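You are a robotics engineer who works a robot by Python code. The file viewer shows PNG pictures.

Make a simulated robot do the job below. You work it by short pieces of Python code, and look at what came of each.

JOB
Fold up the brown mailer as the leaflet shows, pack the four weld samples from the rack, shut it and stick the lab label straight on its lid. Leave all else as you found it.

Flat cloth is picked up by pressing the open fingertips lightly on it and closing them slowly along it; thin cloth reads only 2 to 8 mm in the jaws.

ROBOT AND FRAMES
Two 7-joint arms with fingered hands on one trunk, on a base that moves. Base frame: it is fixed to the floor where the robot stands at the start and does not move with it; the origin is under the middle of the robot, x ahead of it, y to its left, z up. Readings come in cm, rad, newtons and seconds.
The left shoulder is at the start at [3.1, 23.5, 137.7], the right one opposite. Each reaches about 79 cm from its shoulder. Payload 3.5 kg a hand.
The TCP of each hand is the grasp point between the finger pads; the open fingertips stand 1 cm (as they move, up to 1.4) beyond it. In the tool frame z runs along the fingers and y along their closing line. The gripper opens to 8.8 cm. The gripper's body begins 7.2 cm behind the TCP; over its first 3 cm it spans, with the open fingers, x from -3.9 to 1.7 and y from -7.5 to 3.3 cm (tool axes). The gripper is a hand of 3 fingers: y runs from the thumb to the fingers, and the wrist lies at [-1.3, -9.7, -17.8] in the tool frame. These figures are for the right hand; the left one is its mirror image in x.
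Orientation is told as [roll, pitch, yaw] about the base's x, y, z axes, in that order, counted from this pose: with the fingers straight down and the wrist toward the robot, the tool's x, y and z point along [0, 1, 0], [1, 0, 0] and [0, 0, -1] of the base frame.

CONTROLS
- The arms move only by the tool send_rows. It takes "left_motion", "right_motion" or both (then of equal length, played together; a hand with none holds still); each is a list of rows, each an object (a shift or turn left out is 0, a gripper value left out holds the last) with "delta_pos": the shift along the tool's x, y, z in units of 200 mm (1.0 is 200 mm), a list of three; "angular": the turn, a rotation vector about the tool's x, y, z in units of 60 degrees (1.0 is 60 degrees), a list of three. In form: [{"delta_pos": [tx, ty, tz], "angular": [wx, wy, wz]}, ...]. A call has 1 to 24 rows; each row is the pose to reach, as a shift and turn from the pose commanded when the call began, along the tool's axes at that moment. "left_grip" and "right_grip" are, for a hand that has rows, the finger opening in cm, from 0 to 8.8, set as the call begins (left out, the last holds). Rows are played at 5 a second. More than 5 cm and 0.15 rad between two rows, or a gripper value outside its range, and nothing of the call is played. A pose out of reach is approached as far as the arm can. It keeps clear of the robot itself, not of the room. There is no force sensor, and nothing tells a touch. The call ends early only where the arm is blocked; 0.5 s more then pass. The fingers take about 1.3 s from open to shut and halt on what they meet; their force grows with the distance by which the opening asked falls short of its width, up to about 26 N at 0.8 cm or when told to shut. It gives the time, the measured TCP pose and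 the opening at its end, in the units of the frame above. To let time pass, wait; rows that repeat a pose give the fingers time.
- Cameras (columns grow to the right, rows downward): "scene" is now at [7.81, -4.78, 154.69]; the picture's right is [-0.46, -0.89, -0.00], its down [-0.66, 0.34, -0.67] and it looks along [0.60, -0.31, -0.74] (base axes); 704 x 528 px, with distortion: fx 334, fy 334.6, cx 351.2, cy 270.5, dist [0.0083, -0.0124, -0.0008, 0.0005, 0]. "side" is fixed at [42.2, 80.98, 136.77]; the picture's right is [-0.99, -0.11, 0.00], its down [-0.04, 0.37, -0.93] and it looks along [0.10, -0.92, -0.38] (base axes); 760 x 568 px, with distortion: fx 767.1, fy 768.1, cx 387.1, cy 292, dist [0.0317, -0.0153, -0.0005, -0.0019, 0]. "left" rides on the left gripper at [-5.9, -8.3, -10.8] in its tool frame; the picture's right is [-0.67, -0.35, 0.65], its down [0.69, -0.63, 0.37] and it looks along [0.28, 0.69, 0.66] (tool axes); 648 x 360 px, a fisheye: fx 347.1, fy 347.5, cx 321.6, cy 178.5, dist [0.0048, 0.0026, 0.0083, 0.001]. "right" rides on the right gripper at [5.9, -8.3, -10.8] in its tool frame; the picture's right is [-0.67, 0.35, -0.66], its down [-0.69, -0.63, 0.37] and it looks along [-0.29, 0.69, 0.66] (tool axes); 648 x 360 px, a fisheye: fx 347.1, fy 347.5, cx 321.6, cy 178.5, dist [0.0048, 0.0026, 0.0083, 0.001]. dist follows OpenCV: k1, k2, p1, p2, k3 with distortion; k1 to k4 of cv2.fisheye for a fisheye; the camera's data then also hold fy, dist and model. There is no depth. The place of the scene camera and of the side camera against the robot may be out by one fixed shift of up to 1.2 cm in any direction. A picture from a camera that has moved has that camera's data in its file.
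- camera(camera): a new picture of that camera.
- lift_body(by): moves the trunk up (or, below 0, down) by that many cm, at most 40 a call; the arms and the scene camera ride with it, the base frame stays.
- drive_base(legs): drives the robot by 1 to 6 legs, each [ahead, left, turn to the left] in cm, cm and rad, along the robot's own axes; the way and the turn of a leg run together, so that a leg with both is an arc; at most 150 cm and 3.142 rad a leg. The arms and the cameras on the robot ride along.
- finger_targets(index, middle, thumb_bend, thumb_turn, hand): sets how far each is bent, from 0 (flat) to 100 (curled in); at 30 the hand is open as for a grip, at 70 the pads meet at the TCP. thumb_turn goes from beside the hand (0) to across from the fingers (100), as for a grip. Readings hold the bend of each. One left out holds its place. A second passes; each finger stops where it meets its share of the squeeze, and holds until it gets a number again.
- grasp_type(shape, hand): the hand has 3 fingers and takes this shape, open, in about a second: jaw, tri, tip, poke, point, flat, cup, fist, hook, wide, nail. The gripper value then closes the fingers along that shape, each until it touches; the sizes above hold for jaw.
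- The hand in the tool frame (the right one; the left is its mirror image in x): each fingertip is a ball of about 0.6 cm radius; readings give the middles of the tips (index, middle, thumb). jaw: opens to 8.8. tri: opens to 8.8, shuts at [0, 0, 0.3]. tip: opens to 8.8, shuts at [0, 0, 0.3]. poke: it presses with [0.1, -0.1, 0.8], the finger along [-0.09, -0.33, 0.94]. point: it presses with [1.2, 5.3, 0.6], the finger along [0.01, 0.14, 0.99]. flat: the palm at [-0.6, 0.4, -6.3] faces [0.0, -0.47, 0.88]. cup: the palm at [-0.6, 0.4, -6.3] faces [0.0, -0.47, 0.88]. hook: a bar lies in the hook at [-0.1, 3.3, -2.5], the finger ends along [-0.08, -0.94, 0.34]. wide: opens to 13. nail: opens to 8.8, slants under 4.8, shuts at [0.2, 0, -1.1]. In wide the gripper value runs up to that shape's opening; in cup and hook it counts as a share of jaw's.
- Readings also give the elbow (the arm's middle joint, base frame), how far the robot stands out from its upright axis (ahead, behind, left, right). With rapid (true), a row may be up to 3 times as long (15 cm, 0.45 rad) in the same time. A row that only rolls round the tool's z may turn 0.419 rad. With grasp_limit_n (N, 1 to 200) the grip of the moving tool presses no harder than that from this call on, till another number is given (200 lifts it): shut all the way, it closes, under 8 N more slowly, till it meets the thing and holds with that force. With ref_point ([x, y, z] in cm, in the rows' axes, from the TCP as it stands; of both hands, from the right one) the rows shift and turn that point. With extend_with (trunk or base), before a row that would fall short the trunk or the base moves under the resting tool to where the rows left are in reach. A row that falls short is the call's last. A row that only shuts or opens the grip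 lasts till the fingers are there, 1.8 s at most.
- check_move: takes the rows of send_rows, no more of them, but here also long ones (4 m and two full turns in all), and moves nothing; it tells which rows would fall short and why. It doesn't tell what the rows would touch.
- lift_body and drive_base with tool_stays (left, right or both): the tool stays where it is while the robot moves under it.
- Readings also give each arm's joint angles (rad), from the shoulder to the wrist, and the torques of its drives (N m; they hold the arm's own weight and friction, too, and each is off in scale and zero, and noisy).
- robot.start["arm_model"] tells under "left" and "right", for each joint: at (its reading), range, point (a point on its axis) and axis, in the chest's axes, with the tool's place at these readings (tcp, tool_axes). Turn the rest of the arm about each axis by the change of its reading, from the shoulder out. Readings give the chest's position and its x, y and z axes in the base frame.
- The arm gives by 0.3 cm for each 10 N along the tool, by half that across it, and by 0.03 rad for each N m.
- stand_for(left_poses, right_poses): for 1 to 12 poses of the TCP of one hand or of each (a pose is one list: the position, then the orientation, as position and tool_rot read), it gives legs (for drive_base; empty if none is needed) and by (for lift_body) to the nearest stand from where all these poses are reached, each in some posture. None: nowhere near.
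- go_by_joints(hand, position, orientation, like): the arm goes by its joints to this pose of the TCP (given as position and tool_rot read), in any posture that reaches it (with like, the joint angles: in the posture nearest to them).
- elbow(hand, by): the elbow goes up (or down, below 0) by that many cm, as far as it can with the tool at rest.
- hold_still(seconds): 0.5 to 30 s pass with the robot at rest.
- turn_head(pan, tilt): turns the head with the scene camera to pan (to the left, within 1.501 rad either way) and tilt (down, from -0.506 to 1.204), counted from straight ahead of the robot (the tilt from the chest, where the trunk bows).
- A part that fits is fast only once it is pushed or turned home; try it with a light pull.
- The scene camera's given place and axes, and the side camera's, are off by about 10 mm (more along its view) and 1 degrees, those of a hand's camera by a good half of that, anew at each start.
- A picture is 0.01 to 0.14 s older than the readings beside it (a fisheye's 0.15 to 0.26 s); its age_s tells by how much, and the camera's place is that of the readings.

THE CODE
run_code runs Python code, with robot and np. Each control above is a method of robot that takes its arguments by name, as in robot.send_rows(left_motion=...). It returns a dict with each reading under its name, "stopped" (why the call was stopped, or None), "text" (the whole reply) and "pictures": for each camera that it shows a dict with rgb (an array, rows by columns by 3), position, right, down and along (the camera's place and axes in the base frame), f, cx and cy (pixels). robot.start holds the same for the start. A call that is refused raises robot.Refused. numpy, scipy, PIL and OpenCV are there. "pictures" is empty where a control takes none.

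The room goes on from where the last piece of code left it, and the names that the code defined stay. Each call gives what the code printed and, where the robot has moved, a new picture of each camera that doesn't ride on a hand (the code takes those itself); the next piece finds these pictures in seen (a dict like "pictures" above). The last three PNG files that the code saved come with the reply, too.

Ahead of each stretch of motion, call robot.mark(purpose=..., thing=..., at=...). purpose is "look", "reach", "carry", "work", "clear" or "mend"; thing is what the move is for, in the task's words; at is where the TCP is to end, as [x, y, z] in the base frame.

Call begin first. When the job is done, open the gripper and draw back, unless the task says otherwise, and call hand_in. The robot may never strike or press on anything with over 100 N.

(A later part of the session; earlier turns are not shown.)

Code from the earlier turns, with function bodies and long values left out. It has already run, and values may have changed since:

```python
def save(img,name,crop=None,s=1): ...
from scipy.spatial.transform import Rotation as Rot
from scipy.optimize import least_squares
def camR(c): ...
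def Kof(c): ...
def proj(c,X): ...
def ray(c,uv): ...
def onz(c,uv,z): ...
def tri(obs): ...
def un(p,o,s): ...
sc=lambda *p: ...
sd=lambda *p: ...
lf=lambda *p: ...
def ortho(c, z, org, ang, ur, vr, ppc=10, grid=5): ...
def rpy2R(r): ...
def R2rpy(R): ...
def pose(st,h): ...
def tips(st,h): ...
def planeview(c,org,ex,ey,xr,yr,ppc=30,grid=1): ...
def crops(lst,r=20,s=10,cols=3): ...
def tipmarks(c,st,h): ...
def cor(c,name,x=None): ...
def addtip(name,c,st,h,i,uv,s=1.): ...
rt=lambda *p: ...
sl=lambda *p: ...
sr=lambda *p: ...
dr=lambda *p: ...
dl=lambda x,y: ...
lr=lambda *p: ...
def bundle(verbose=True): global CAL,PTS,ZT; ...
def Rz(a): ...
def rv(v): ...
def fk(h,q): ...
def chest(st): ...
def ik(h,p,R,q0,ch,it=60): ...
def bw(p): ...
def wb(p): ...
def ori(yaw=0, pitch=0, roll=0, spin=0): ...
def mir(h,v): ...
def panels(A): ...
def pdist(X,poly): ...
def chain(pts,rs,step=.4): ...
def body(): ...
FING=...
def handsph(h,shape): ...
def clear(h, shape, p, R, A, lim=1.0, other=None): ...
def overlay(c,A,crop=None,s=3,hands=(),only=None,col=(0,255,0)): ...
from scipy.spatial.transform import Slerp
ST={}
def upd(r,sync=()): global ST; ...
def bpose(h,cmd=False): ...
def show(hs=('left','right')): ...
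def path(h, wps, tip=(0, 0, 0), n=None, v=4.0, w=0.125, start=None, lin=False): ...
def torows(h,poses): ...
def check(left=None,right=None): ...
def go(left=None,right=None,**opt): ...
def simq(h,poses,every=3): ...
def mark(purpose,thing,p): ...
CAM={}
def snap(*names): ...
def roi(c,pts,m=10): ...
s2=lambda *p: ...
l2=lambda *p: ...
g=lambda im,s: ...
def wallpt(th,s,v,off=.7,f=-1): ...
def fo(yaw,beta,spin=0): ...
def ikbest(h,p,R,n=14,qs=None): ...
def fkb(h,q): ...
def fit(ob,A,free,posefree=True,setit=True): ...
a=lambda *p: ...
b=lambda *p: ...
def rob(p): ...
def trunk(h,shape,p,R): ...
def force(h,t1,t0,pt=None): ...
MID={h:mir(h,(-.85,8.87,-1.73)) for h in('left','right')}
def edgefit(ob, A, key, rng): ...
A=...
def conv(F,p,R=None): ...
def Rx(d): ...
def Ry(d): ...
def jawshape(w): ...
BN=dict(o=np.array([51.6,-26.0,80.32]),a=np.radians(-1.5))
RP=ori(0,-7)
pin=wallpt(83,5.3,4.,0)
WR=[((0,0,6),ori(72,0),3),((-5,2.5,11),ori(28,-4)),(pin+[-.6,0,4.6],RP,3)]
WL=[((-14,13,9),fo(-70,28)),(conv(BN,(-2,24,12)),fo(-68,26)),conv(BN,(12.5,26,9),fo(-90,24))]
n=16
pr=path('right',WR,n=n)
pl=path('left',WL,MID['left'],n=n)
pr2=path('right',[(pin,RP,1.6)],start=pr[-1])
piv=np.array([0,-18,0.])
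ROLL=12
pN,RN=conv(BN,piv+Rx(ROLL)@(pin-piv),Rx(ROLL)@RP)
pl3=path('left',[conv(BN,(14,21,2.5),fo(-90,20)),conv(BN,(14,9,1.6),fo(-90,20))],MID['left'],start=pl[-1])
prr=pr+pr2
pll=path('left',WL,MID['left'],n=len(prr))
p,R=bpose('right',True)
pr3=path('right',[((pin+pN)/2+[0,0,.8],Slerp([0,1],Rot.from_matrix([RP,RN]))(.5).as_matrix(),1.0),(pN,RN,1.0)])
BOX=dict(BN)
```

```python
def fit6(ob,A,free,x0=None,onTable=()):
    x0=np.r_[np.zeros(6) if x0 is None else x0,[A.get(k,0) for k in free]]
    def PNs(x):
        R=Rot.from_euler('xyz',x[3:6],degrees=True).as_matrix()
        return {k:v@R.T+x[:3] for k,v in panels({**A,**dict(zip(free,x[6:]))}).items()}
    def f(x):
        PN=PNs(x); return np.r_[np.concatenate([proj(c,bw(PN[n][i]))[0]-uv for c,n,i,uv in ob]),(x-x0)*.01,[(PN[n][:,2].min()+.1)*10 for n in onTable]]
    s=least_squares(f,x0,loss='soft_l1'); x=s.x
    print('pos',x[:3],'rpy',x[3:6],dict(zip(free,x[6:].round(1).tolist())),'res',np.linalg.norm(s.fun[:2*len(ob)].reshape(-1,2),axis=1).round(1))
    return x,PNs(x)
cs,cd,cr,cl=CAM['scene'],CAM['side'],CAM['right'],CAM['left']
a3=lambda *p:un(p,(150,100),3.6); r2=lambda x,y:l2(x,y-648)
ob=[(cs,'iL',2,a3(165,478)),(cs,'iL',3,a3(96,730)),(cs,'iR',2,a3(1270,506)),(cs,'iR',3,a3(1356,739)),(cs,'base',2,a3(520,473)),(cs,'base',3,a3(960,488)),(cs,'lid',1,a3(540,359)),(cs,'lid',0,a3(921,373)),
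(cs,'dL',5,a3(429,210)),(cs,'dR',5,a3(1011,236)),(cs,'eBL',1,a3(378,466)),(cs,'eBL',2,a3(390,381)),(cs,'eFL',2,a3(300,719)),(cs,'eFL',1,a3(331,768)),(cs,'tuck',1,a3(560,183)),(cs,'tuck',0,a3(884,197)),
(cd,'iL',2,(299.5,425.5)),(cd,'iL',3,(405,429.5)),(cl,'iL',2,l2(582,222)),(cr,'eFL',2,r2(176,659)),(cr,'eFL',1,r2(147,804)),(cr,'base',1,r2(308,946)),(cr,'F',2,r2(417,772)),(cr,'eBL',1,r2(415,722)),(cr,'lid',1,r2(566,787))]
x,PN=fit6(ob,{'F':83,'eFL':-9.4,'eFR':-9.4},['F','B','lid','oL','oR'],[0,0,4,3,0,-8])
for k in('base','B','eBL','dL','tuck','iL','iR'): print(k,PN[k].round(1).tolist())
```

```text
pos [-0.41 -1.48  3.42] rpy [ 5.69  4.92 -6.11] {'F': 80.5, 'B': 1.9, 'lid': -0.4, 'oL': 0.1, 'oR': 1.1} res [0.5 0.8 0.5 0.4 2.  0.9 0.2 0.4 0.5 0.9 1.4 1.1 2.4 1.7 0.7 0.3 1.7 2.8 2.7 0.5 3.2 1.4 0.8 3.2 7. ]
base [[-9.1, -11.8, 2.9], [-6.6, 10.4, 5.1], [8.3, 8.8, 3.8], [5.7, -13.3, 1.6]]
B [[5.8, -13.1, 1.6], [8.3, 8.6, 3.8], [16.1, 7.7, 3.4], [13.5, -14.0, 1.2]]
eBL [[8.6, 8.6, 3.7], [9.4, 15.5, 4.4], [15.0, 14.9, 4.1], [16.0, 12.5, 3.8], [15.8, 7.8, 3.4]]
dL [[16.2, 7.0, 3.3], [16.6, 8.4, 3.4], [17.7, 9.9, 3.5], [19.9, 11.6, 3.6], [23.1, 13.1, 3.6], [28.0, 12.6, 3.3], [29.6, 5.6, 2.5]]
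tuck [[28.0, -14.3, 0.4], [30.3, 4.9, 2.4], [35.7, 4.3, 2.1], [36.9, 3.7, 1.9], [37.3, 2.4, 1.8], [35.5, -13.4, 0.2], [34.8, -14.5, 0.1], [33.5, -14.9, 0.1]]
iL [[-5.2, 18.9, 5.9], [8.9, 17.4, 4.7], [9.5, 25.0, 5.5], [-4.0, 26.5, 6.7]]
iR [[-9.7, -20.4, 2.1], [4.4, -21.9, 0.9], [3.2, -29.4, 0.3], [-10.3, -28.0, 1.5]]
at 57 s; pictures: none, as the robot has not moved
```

```python
p,R=bpose('right',True)
pr=path('right',[(p+[0,.5,2.0],Rz(np.radians(9))@Rx(4)@R,.5)],n=7)
pl=path('left',[((14.2,23.5,1.6),fo(-90,20))],MID['left'],n=7)
r=check(pl,pr)
if 'short' not in r['text']:
    mark('reach','back wall of the mailer',pl[-1][0]); go(pl,pr); show(); snap()
    save(CAM['scene']['rgb'],'a.png',(150,100,530,360),3.6); save(np.vstack([overlay(CAM['left'],None,None,1.8),overlay(CAM['right'],None,None,1.8)]),'c.png')
```

```text
check n=7: every row is in reach
left fingertips at the last pose, as now bent (base frame): [[64.8, -1.9, 82.1], [66.6, -2.8, 81.9], [62.5, 1.9, 82.9]]
right fingertips at the last pose, as now bent (base frame): [[44.1, -22.2, 91.9], [44.2, -23.5, 91.5], [43.1, -22.6, 91.7]]
left flat tcp [13.52 31.59 -2.65] err [0.17 0.18 0.11] 0.001 w 0.0 bend [0.0, 0.0, 32.0, 0.0]
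   tips [[12.53, 24.55, 1.81], [14.36, 23.57, 1.66], [10.06, 28.2, 2.55]] tool [[-0.99, 8.07, -2.1], [0.84, 8.96, -1.66], [-3.46, 4.82, -3.92]] 
   q [1.227, 1.023, -1.965, 0.89, -0.225, 1.326, 0.534] elbow [-7.04 44.66 30.69]
right jaw tcp [-8.    2.94 11.66] err [ 0.15 -0.    0.04] 0.006 w 0.02 bend [70.0, 71.0, 70.0, 100.0]
   tips [[-7.46, 3.67, 11.54], [-7.59, 2.06, 11.01], [-8.5, 3.05, 11.32]] tool [[0.58, 0.61, 0.37], [-1.08, 0.23, 0.39], [0.08, -0.52, 0.32]] 
   q [0.749, 0.459, -1.026, 2.447, 0.902, -2.089, 2.039] elbow [-20.03 -30.18  13.94]
at 59 s; pictures: scene, side, a.png, c.png
```

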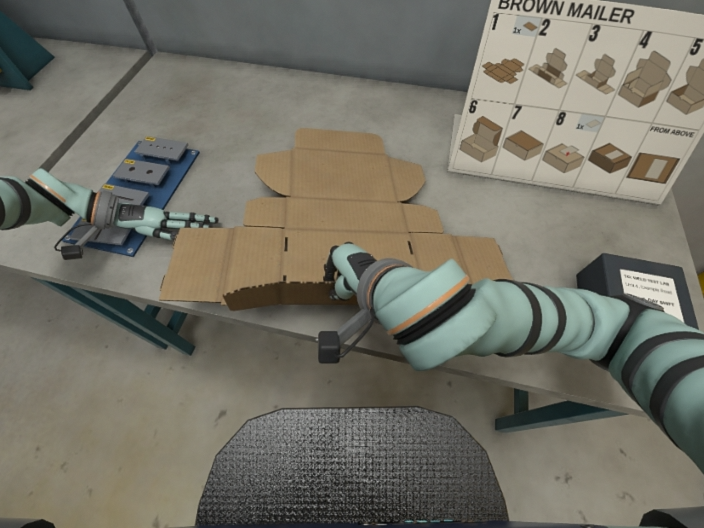

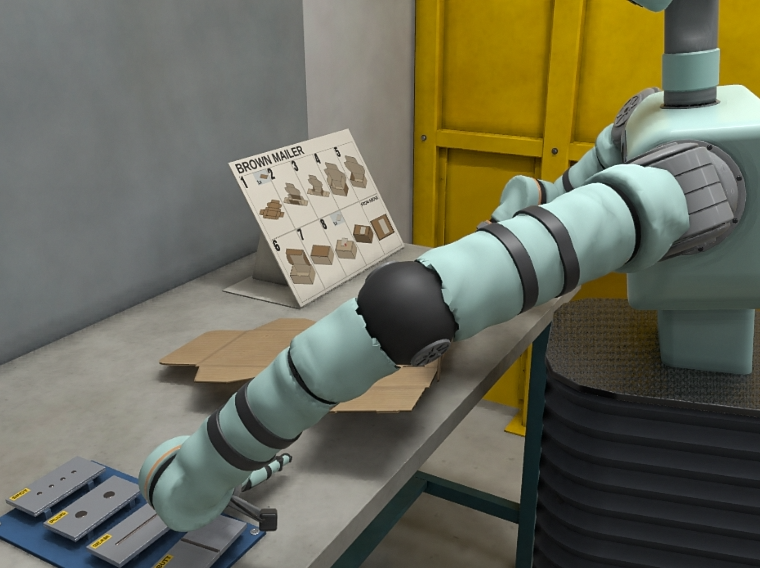

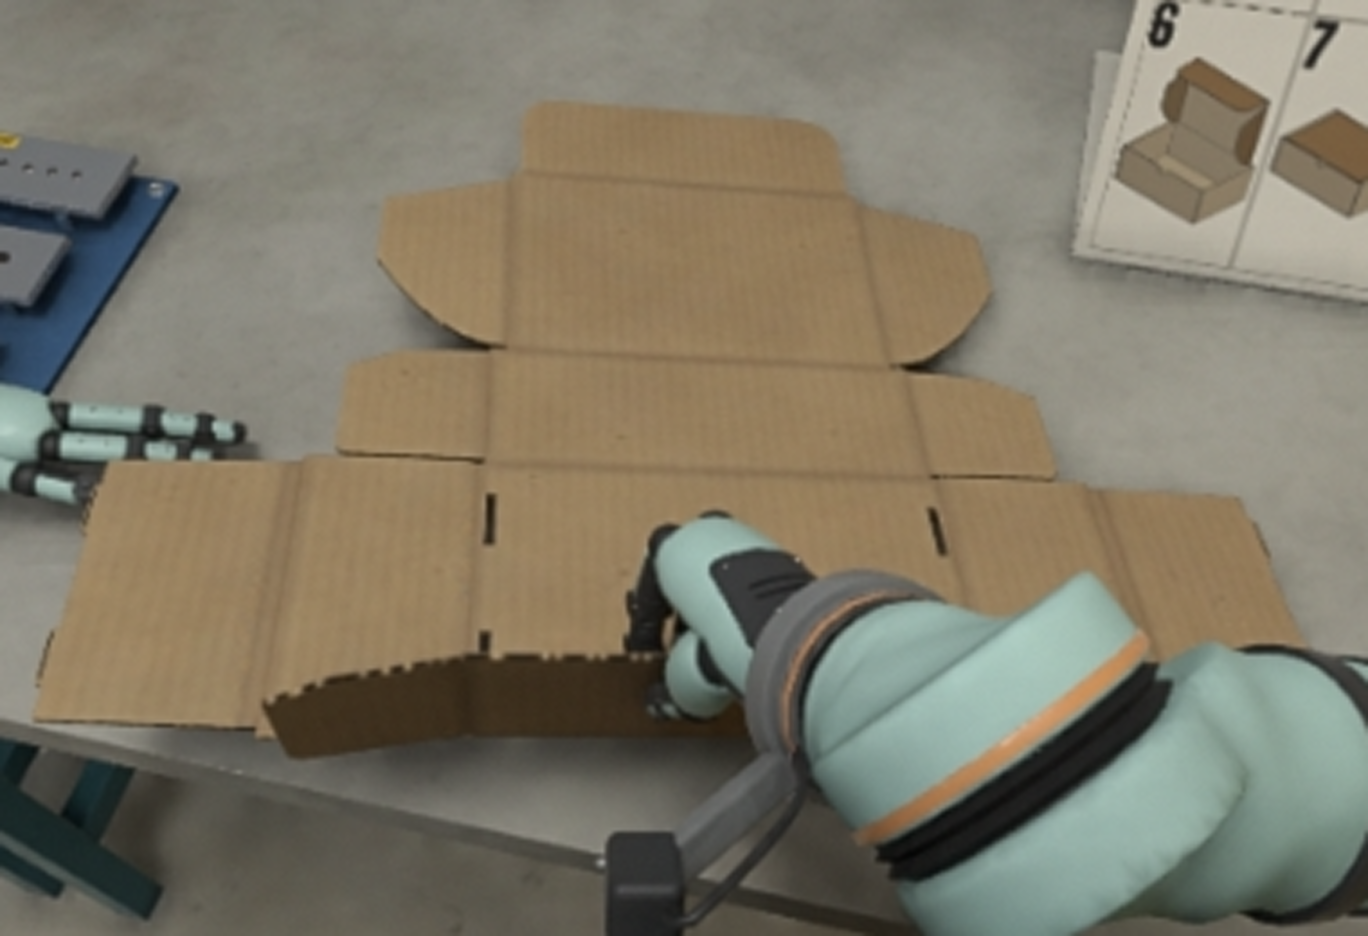

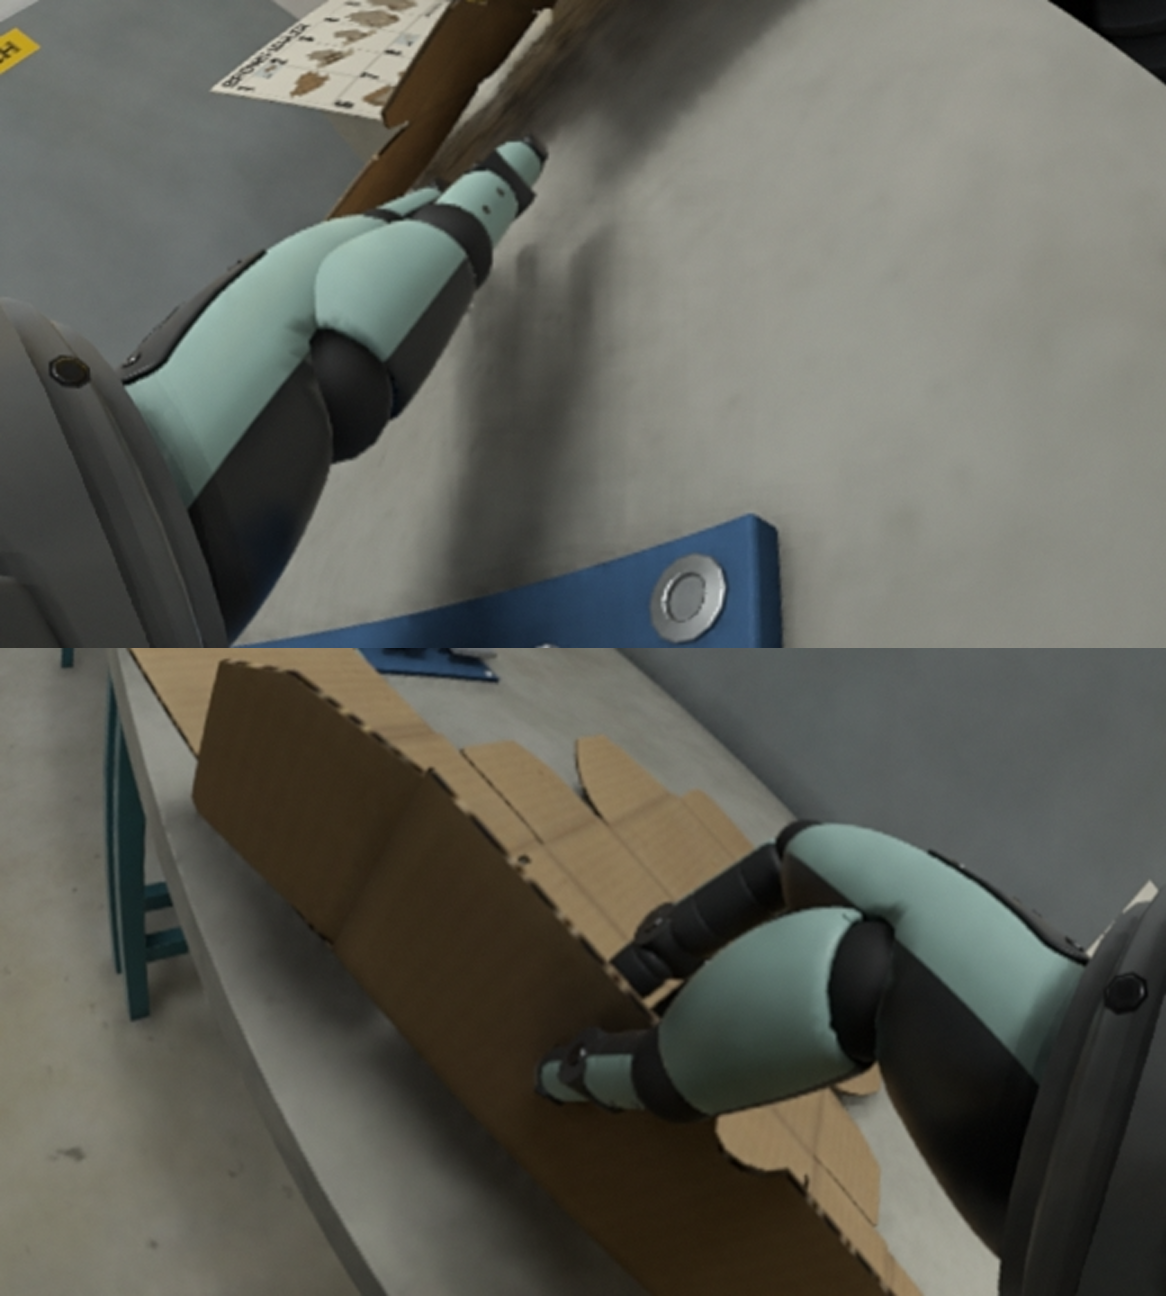

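```python
cs,cd,cr,cl=CAM['scene'],CAM['side'],CAM['right'],CAM['left']
ob=[(cs,'iL',2,a3(108,461)),(cs,'iL',3,a3(33,719)),(cs,'iR',2,a3(1238,496)),(cs,'base',2,a3(485,460)),(cs,'base',3,a3(932,476)),(cs,'lid',1,a3(505,347)),(cs,'lid',0,a3(891,365)),
(cs,'dL',5,a3(386,198)),(cs,'dR',5,a3(977,233)),(cs,'eBL',1,a3(336,451)),(cs,'eBL',2,a3(348,365)),(cs,'eFL',2,a3(262,702)),(cs,'eFL',1,a3(293,758)),(cs,'tuck',1,a3(522,173)),(cs,'tuck',0,a3(847,194)),
(cd,'iL',3,(412,410.5)),(cd,'dL',5,(195,380)),(cr,'eFL',2,r2(222,660)),(cr,'eFL',1,r2(193,800)),(cr,'base',1,r2(333,944)),(cr,'F',2,r2(431,768)),(cr,'eBL',1,r2(461,750)),(cr,'lid',1,r2(603,819))]
x,PN=fit6(ob,{'F':83,'eFL':-9.4,'eFR':-9.4},['F','B','lid'],[0,0,4,3,0,-8])
for k in('base','B','eBL','dL','tuck','iL','iR'): print(k,PN[k].round(1).tolist())
def clearP(h,shape,p,R,PN,lim=1.):
    o=[]
    for k,S in handsph(h,shape).items():
        X=p+S[:,:3]@R.T
        for n,poly in PN.items():
            d=(pdist(X,poly)-S[:,3]-.1).min()
            if d<lim: o.append('%s-%s %.1f'%(k,n,d))
    return o
for v in(18,14,11,9):
    R=fo(-92,20); print(v,clearP('left','flat',np.array([14.2,v,1.3])-R@MID['left'],R,PN,1.5))
```

```text
pos [-0.38 -0.56  5.02] rpy [ 8.5   7.04 -3.62] {'F': 78.9, 'B': 2.3, 'lid': 0.1} res [1.6 1.4 0.7 1.  0.5 0.2 0.4 0.4 1.1 0.5 0.4 1.8 0.8 0.7 0.2 2.4 2.6 1.6 1.  0.5 1.2 1.1 7. ]
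base [[-8.7, -11.1, 4.2], [-6.9, 11.0, 7.5], [7.9, 10.0, 5.6], [6.1, -12.1, 2.4]]
B [[6.1, -11.9, 2.4], [7.9, 9.8, 5.6], [15.7, 9.3, 5.0], [14.0, -12.4, 1.7]]
eBL [[8.2, 9.8, 5.6], [8.8, 16.7, 6.6], [14.4, 16.3, 6.1], [15.5, 14.0, 5.7], [15.5, 9.3, 5.0]]
dL [[15.9, 8.6, 4.8], [16.2, 9.9, 5.0], [17.3, 11.5, 5.2], [19.4, 13.3, 5.3], [22.5, 14.9, 5.3], [27.5, 14.6, 4.9], [29.3, 7.7, 3.7]]
tuck [[28.4, -12.2, 0.7], [30.0, 7.1, 3.6], [35.5, 6.7, 3.1], [36.7, 6.0, 2.9], [37.1, 4.8, 2.7], [35.8, -10.9, 0.4], [35.2, -12.1, 0.2], [33.9, -12.5, 0.3]]
iL [[-5.8, 19.5, 8.7], [8.2, 18.6, 7.0], [8.6, 26.2, 8.1], [-4.9, 27.0, 9.8]]
iR [[-9.0, -19.7, 2.9], [5.0, -20.6, 1.1], [4.1, -28.1, 0.0], [-9.3, -27.3, 1.7]]
18 []
14 []
11 []
9 ['palm-eBL 1.0', 'middle-eBL 1.2']
at 59 s; pictures: none, as the robot has not moved
```

```python
Rb=Rot.from_euler('xyz',x[3:6],degrees=True).as_matrix(); p,R=bpose('right',True); loc=Rb.T@(p-x[:3]); print('pinch in blank',loc)
pl=path('left',[((14.0,9.0,1.3),fo(-92,20),2.5)],MID['left'])
pd=np.array([p[0]-.1,p[1]+.9,5.25]); Rd=Rx(-10)@R
pr=path('right',[(pd,Rd,1.1)])
r=check(pl,[(p,R)]*len(pl)); r_=check(None,pr)
if 'short' not in r['text']+r_['text']:
    mark('reach','back wall of the mailer',pl[-1][0]); go(pl)
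    mark('carry','brown mailer',pd); go(None,path('right',[(pd,Rd,1.1)])); show(); snap()
    save(CAM['scene']['rgb'],'a.png',(150,100,530,360),3.6); save(np.vstack([overlay(CAM['left'],None,None,1.8),overlay(CAM['right'],None,None,1.8)]),'c.png')
```

```text
pinch in blank [-8.72  3.8   5.07]
check n=6: every row is in reach
left fingertips at the last pose, as now bent (base frame): [[64.2, -16.3, 81.8], [66.0, -17.3, 81.6], [62.0, -12.4, 82.6]]
right fingertips at the last pose, as now bent (base frame): [[44.1, -22.2, 91.9], [44.0, -23.7, 91.4], [43.1, -22.6, 91.7]]
check n=6: every row is in reach
right fingertips at the last pose, as now bent (base frame): [[44.0, -21.3, 85.4], [43.9, -22.9, 85.2], [43.1, -21.8, 85.3]]
left flat tcp [13.67 17.02 -3.01] err [0.24 0.08 0.05] 0.005 w 0.0 bend [0.0, 0.0, 32.0, 0.0]
   tips [[12.4, 10.02, 1.45], [14.19, 8.97, 1.31], [10.06, 13.76, 2.18]] tool [[-0.99, 8.07, -2.1], [0.84, 8.96, -1.66], [-3.46, 4.82, -3.92]] 
   q [1.339, 0.864, -1.958, 1.093, -0.11, 0.956, 0.752] elbow [-4.09 39.74 30.95]
right jaw tcp [-8.13  4.01  5.46] err [0.12 0.16 0.21] 0.006 w 0.02 bend [71.0, 71.0, 70.0, 100.0]
   tips [[-7.59, 4.71, 5.22], [-7.68, 3.19, 5.06], [-8.57, 3.99, 5.08]] tool [[0.58, 0.61, 0.37], [-0.91, 0.28, 0.33], [0.01, -0.48, 0.34]] 
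   q [0.738, 0.393, -1.197, 2.283, 0.757, -2.107, 2.004] elbow [-20.67 -28.01  12.84]
at 62 s; pictures: scene, side, a.png, c.png
```

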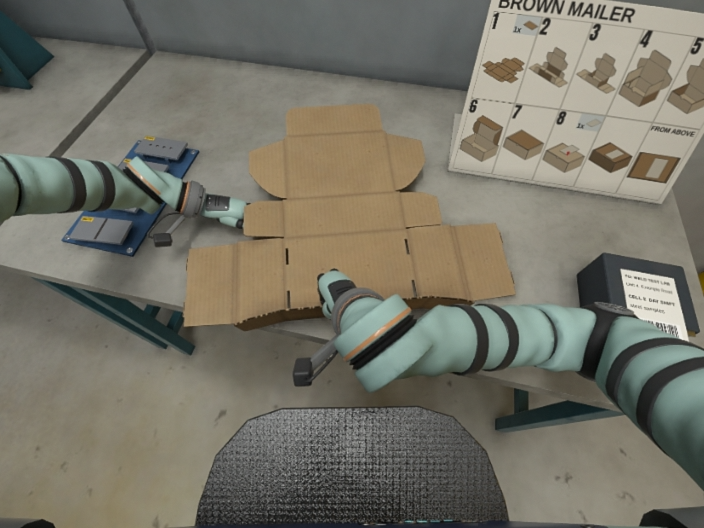

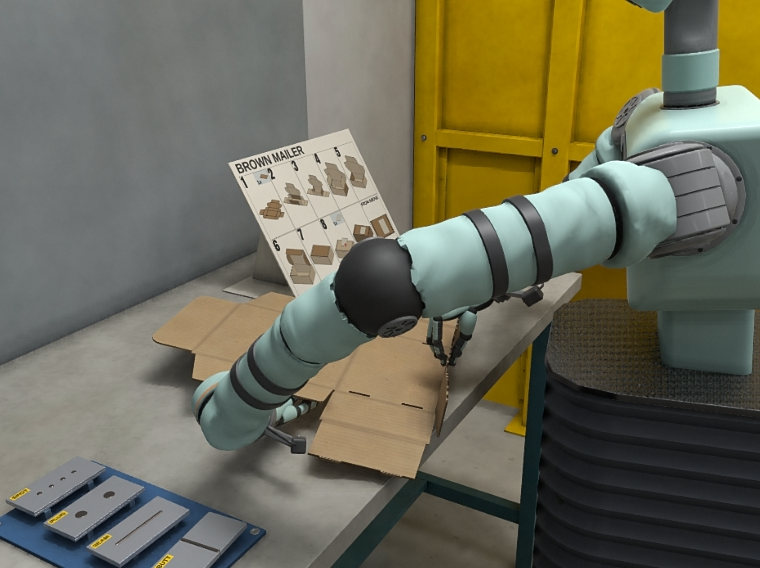

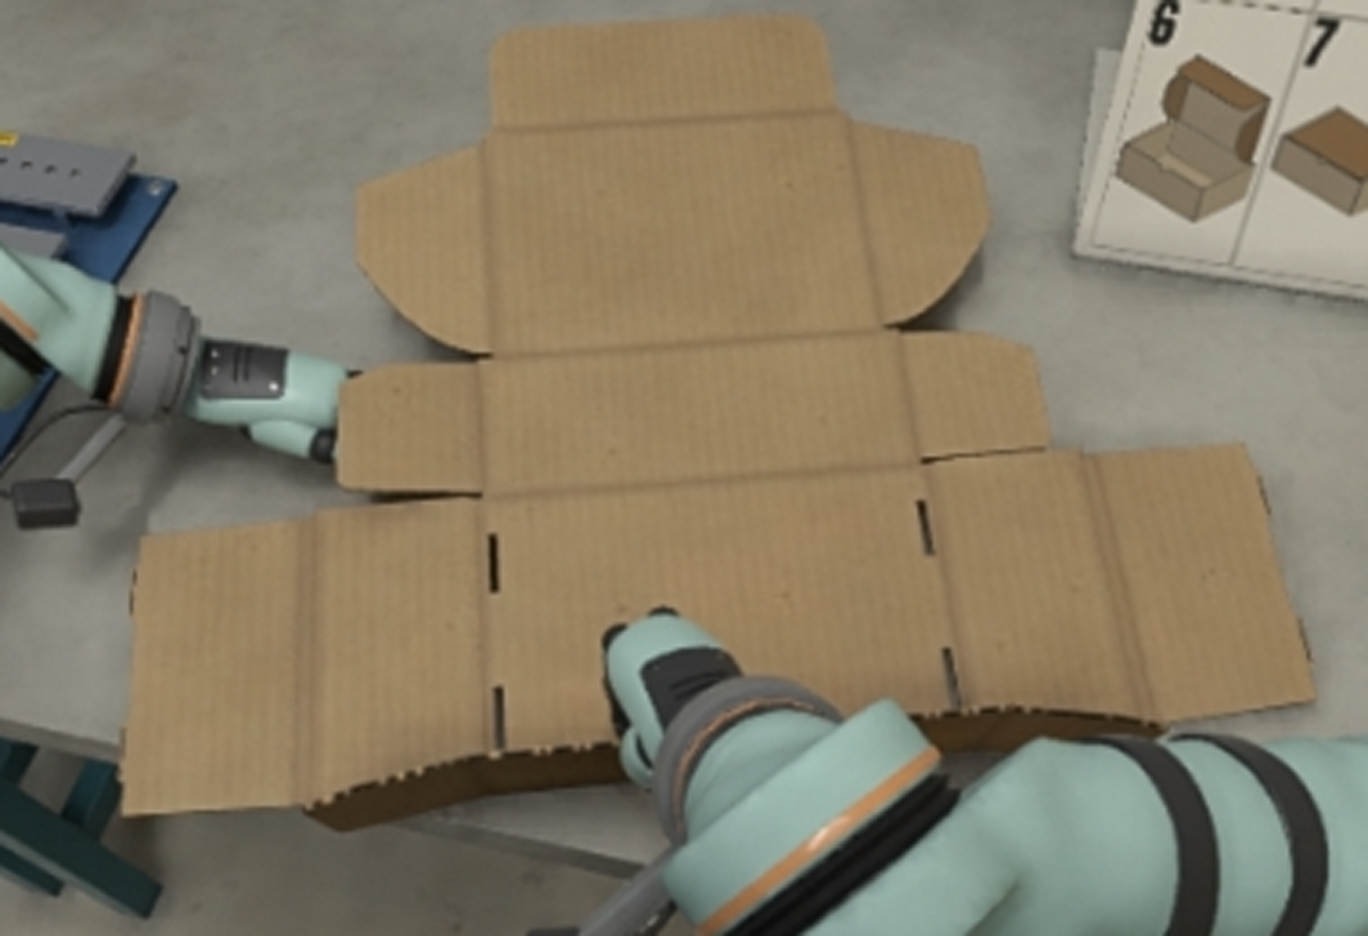

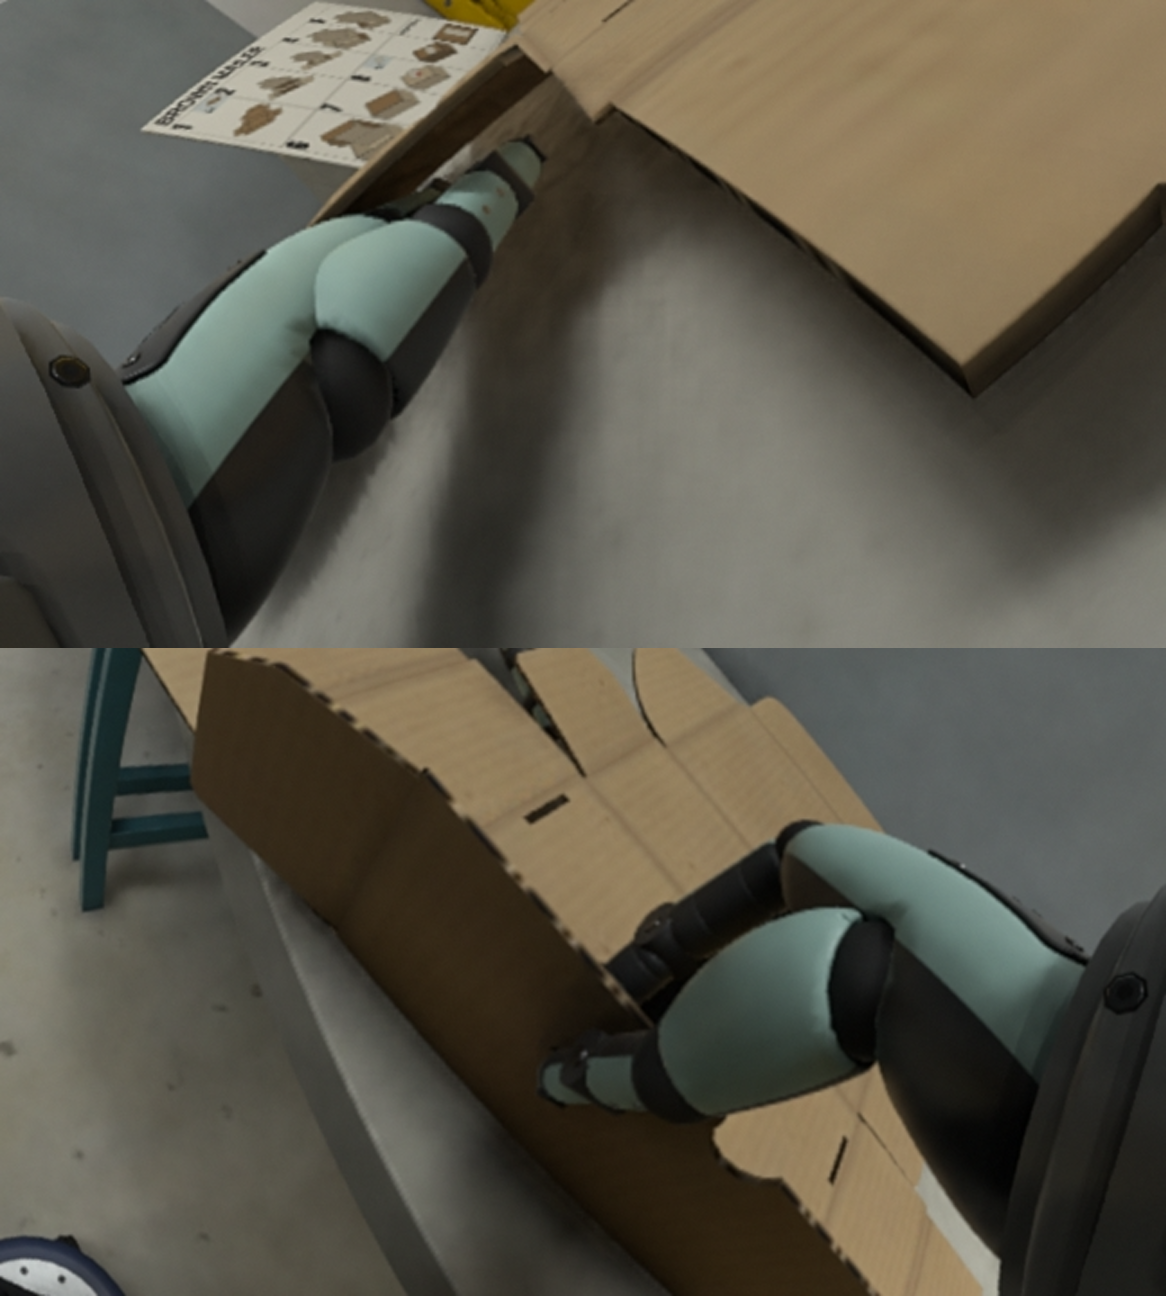

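```python
cs,cd,cr,cl=CAM['scene'],CAM['side'],CAM['right'],CAM['left']
ob=[(cs,'iL',2,a3(141,538)),(cs,'iL',3,a3(121,816)),(cs,'iR',2,a3(1245,444)),(cs,'iR',3,a3(1315,701)),(cs,'base',2,a3(483,496)),(cs,'base',3,a3(922,462)),(cs,'lid',1,a3(493,354)),(cs,'lid',0,a3(886,326)),
(cs,'dL',5,a3(357,191)),(cs,'dR',5,a3(977,146)),(cs,'eBL',1,a3(339,487)),(cs,'eBL',2,a3(341,385)),(cs,'eFL',2,a3(304,810)),(cs,'eFL',1,a3(341,830)),(cs,'tuck',1,a3(494,130)),(cs,'tuck',0,a3(837,108)),
(cd,'iL',3,(415,477.5)),(cd,'iL',2,(308,453)),(cr,'eFL',1,r2(190,781)),(cr,'base',1,r2(334,927)),(cr,'F',2,r2(425,768)),(cl,'iL',2,l2(962,366)),(cr,'base',2,r2(585,776))]
x,PN=fit6(ob,{'F':83,'eFL':-9.4,'eFR':-9.4},['F','B','lid','eBL'],[0,0,1,0,-8,2])
for k in('base','B','eBL','tuck'): print(k,PN[k].round(1).tolist())
BOX=dict(o=bw([x[0],x[1],0]),a=BOX['a']+np.radians(x[5])); print(BOX); show()
A={'F':82,'eFL':-9,'eFR':-9,'B':18,'eBL':20}
for yaw,roll,u in[(88,0,-2.5),(88,10,-2.5),(88,15,-2),(70,10,-2),(80,15,-1.5)]:
    HR=ori(yaw,0,roll); hp=np.array([u,3,.6]); print(yaw,roll,HR[:,2],[c for c in clear('right','jaw',hp,HR,{**A,'B':125,'lid':-20},1.2) if 'base' not in c and 'table' not in c])
```

```text
pos [-0.   -0.31  1.4 ] rpy [ 0.7  -8.2  -2.34] {'F': 86.0, 'B': 4.8, 'lid': -4.0, 'eBL': 18.0} res [1.7 1.7 2.3 1.1 1.5 0.9 1.1 0.4 1.  0.3 0.9 1.5 3.1 2.  0.8 0.5 1.1 1.1 1.7 2.9 0.8 0.1 1.7]
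base [[-7.8, -11.2, 0.1], [-7.0, 11.2, 0.4], [7.9, 10.6, 2.5], [7.0, -11.8, 2.2]]
B [[7.0, -11.6, 2.2], [7.9, 10.4, 2.5], [15.5, 10.1, 4.3], [14.6, -11.9, 4.0]]
eBL [[8.2, 10.4, 2.6], [7.9, 17.0, 4.8], [13.5, 16.8, 6.0], [14.8, 14.5, 5.6], [15.3, 10.1, 4.2]]
tuck [[29.0, -11.3, 6.3], [29.7, 8.2, 6.5], [35.1, 8.0, 7.4], [36.4, 7.4, 7.6], [36.8, 6.2, 7.6], [36.2, -9.8, 7.4], [35.7, -11.0, 7.3], [34.4, -11.5, 7.1]]
{'o': array([ 51.59, -26.31,  80.32]), 'a': np.float64(-0.06696064039899277)}
left flat tcp [12.95 17.88 -3.01] err [0.24 0.09 0.05] 0.005 w 0.0 bend [0.0, 0.0, 32.0, 0.0]
   tips [[11.97, 10.83, 1.45], [13.8, 9.85, 1.31], [9.48, 14.47, 2.18]] tool [[-0.99, 8.07, -2.1], [0.84, 8.96, -1.66], [-3.46, 4.82, -3.92]] 
   q [1.339, 0.864, -1.958, 1.093, -0.11, 0.956, 0.752] elbow [-5.72 39.85 30.95]
right jaw tcp [-8.3   3.99  5.46] err [0.11 0.17 0.21] 0.006 w 0.02 bend [71.0, 71.0, 70.0, 100.0]
   tips [[-7.78, 4.71, 5.22], [-7.82, 3.19, 5.06], [-8.74, 3.95, 5.08]] tool [[0.58, 0.61, 0.37], [-0.91, 0.28, 0.33], [0.01, -0.48, 0.34]] 
   q [0.738, 0.393, -1.197, 2.283, 0.757, -2.107, 2.004] elbow [-19.53 -28.52  12.84]
88 0 [ 0.  0. -1.] ['flange-lid -1.1', 'wrist-lid -4.3', 'wrist-tuck -3.6', 'wrist-dR -1.8']
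88 10 [-0.17  0.01 -0.98] ['flange-lid -1.3', 'wrist-lid -4.0', 'wrist-tuck -2.3', 'wrist-dR -1.8', 'palm-lid 0.3']
88 15 [-0.26  0.01 -0.97] ['flange-lid -1.1', 'wrist-lid -2.2', 'wrist-tuck -0.5', 'wrist-dR -0.8', 'palm-B 0.9', 'palm-lid -0.8', 'cam-lid 0.3', 'middle-B 1.0', 'middle-lid 0.8']
70 10 [-0.16  0.06 -0.98] ['flange-lid -1.4', 'wrist-lid -4.5', 'wrist-tuck -3.2', 'wrist-dR -2.7', 'palm-B 1.0', 'palm-lid 0.5', 'middle-B 0.8', 'middle-lid 0.5']
80 15 [-0.25  0.04 -0.97] ['flange-lid -1.2', 'wrist-lid -3.1', 'wrist-tuck -1.2', 'wrist-dR -1.9', 'palm-B 0.2', 'palm-lid -0.8', 'cam-lid 0.5', 'middle-B 0.1', 'middle-lid -0.1']
at 62 s; pictures: none, as the robot has not moved
```

```python
for yaw,roll,u in[(88,-10,-2.5),(88,-15,-2),(88,-20,-1),(75,-15,-1.5),(70,-15,-1),(60,-10,-1.5)]:
    HR=ori(yaw,0,roll); hp=np.array([u,3,.6]); print(yaw,roll,u,[c for c in clear('right','jaw',hp,HR,{**A,'B':135,'lid':-30},1.2) if 'base' not in c and 'table' not in c])
HR=ori(78,0,-15); hp=np.array([-1.6,3,.0])
WR=[((-8.6,4,10.2),ori(8,-7),2.5),((-5,3.5,10.5),ori(45,-3,-8)),((-2.6,3,5),HR,3),(hp+[-.25,0,1.3],HR,2),(hp,HR,.6)]
pr=path('right',WR)
for i,(p,R) in enumerate(pr):
    c=[c for c in clearP('right',jawshape([2,4,6,7.5,8.8][min(i,4)]),p,R,panels(A),.8) if 'base' not in c]
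    if c: print(i,p,c)
check(None,pr)
def bpath(ths,v=8.8,s=6.1):
    return [(wallpt(th,s,v,.85,1),fo(-90,20,th*min(1,th/50.)),1.2) for th in ths]
for th in(20,30,45,60,75,90,105,120,135):
    t,R,_=bpath([th])[0]; p=t-R@MID['left']
    print(th,clear('left','flat',p,R,{**A,'B':th,'eBL':max(0,20*np.cos(np.radians(th))),'lid':min(0,105-th)},.6,('right','jaw',hp,HR)))
pl=path('left',bpath([20,30,45,60,75,90,105,120,135]),MID['left']); check(pl); simq('left',pl)
```

```text
88 -10 -2.5 ['flange-lid -0.4', 'wrist-lid -2.6', 'wrist-tuck -2.6', 'wrist-dR -0.8']
88 -15 -2 ['flange-lid 0.2', 'wrist-lid -1.5', 'wrist-tuck -1.5', 'wrist-dR -0.0']
88 -20 -1 ['flange-lid 0.3', 'wrist-lid -0.9', 'wrist-tuck -0.9', 'wrist-dR 0.4', 'cam-F 0.8']
75 -15 -1.5 ['flange-lid 0.8', 'wrist-lid 0.0', 'wrist-tuck 0.0']
70 -15 -1 ['flange-lid 0.7', 'wrist-lid 0.2', 'wrist-tuck 0.2', 'palm-lid 0.9', 'middle-B 0.5', 'middle-lid 0.5']
60 -10 -1.5 ['flange-lid 1.0', 'wrist-lid 0.6', 'wrist-tuck 0.6', 'palm-lid 0.5', 'middle-B -0.0', 'middle-lid -0.0']
check n=16: every row is in reach
right fingertips at the last pose, as now bent (base frame): [[50.0, -22.6, 79.9], [51.3, -23.1, 80.3], [50.2, -23.6, 80.1]]
20 ['palm-eBL -1.1', 'index-B -0.7', 'index-eBL -0.8', 'index-table 0.6', 'middle-B -0.6', 'middle-lid 0.6', 'middle-eBL -0.7', 'thumb-eBL -0.7']
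30 ['palm-eBL -1.1', 'index-B -0.6', 'index-eBL -0.9', 'middle-B -0.5', 'middle-lid 0.5', 'middle-eBL -0.6', 'middle-dL 0.5', 'thumb-eBL -0.7']
45 ['palm-eBL -0.9', 'index-B -0.3', 'index-eBL -0.5', 'middle-B -0.5', 'middle-lid 0.4', 'middle-eBL -0.6', 'middle-dL 0.3', 'thumb-eBL -0.0']
60 ['palm-eBL -0.4', 'index-B 0.0', 'index-eBL -0.2', 'middle-B -0.3', 'middle-lid 0.3', 'middle-eBL -0.4', 'middle-dL 0.1', 'thumb-eBL 0.5']
75 ['palm-eBL -0.1', 'index-B 0.2', 'index-eBL -0.0', 'middle-B -0.1', 'middle-lid 0.4', 'middle-eBL -0.2', 'middle-dL 0.1']
90 ['palm-eBL 0.1', 'index-B 0.4', 'index-eBL 0.2', 'middle-B 0.1', 'middle-lid 0.5', 'middle-eBL 0.0', 'middle-dL 0.3']
105 ['index-B 0.5', 'index-eBL 0.6', 'middle-B 0.1', 'middle-eBL 0.3', 'middle-dL 0.6']
120 ['middle-B 0.1', 'middle-eBL 0.5']
135 ['middle-B 0.1']
check n=19: every row is in reach
left fingertips at the last pose, as now bent (base frame): [[57.6, -16.6, 84.4], [56.1, -17.8, 85.3], [59.9, -12.7, 84.4]]
left 0 [ 1.32  0.86 -1.92  1.12 -0.11  0.87  0.67] e0.0 elb [-5. 40. 30.] wr [14. 31. 11.]
left 3 [ 1.29  0.95 -1.78  1.26 -0.14  0.72  0.39] e0.0 elb [-7. 42. 31.] wr [13. 31. 13.]
left 6 [ 1.2   1.01 -1.62  1.37 -0.18  0.61  0.09] e0.0 elb [-8. 45. 30.] wr [11. 31. 14.]
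left 9 [ 1.08  1.08 -1.43  1.5  -0.24  0.54 -0.23] e0.0 elb [-10.  47.  29.] wr [ 9. 32. 15.]
left 12 [ 0.92  1.11 -1.23  1.61 -0.3   0.52 -0.57] e0.0 elb [-13.  49.  27.] wr [ 7. 32. 15.]
left 15 [ 0.75  1.1  -1.05  1.69 -0.39  0.56 -0.93] e0.0 elb [-15.  50.  25.] wr [ 4. 32. 14.]
left 18 [ 0.61  1.06 -0.91  1.73 -0.5   0.66 -1.31] e0.0 elb [-18.  50.  22.] wr [ 3. 32. 13.]
at 62 s; pictures: scene, side
```

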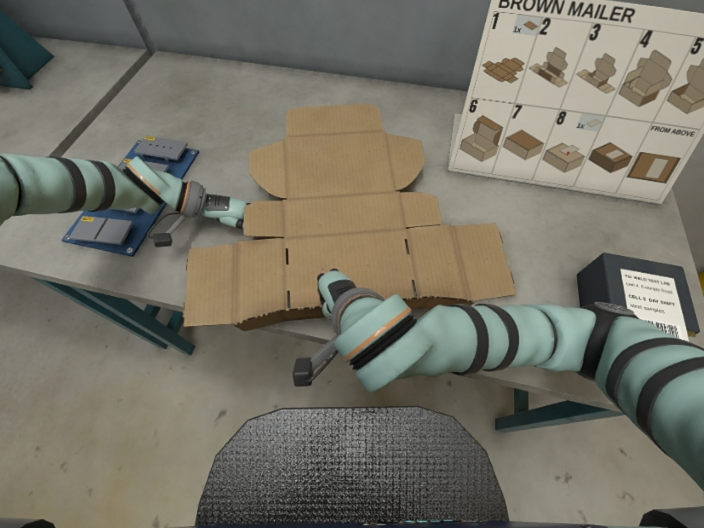

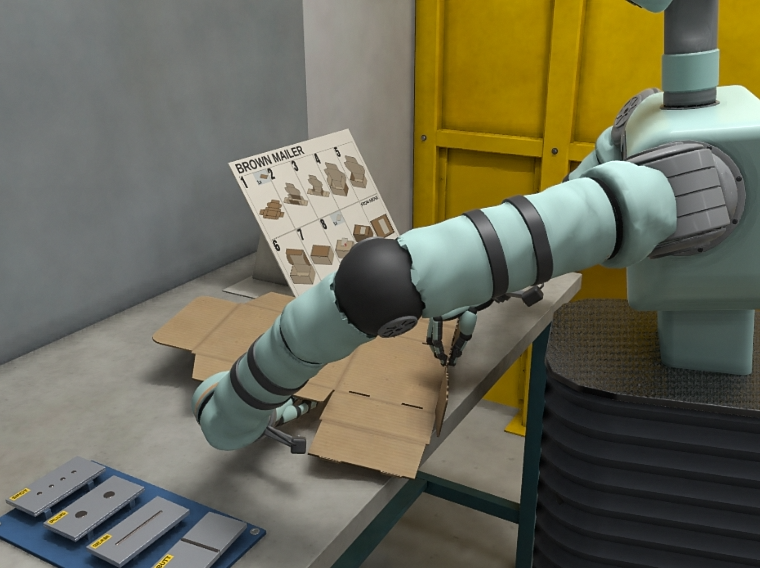

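```python
HR=ori(75,0,-15); hp=np.array([-1.5,3,-.05])
WR=[((-8.6,4,10.2),ori(8,-7),2.5),((-5,3.5,10.5),ori(45,-3,-8)),((-2.6,3,5),HR,3),(hp+[-.2,0,1.6],HR,2),(hp,HR,.6)]
pr=[bpose('right',True)]*2+path('right',WR)
pl=[bpose('left',True)]*(len(pr)-4)+path('left',[(wallpt(24,6.1,8.8,1.1,1),fo(-90,19,10))],MID['left'],n=4)
mark('reach','base of the mailer',hp); go(pl,pr,right_grip=8.8); show(); snap()
A.update(B=28,eBL=25)
save(overlay(CAM['scene'],A,(150,60,530,360),3.6),'a.png'); save(np.vstack([overlay(CAM['left'],A,None,1.8),overlay(CAM['right'],A,None,1.8)]),'c.png')
```

```text
left flat tcp [14.03 16.87 -3.18] err [ 0.17  0.22 -0.02] 0.006 w 0.0 bend [0.0, 4.0, 32.0, 0.0]
   tips [[11.93, 9.98, 1.14], [13.94, 9.13, 0.69], [9.6, 13.78, 1.44]] tool [[-0.99, 8.07, -2.1], [0.97, 8.52, -1.14], [-3.46, 4.82, -3.92]] 
   q [1.3, 0.857, -1.885, 1.087, -0.124, 0.908, 0.613] elbow [-5.97 39.34 30.06]
right jaw tcp [-1.64  3.32  1.  ] err [-0.14  0.32  1.05] 0.026 w 7.82 bend [30.0, 31.0, 37.0, 96.0]
   tips [[-0.71, 8.29, 0.72], [0.6, 7.72, 1.07], [-3.08, -1.47, 0.77]] tool [[0.52, 5.03, 0.28], [-0.94, 4.84, 0.3], [0.14, -5.0, 0.07]] 
   q [0.908, 0.588, -1.176, 1.97, 0.944, -1.138, 0.37] elbow [-15.85 -33.04  18.67]
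at 71 s; pictures: scene, side, a.png, c.png
```

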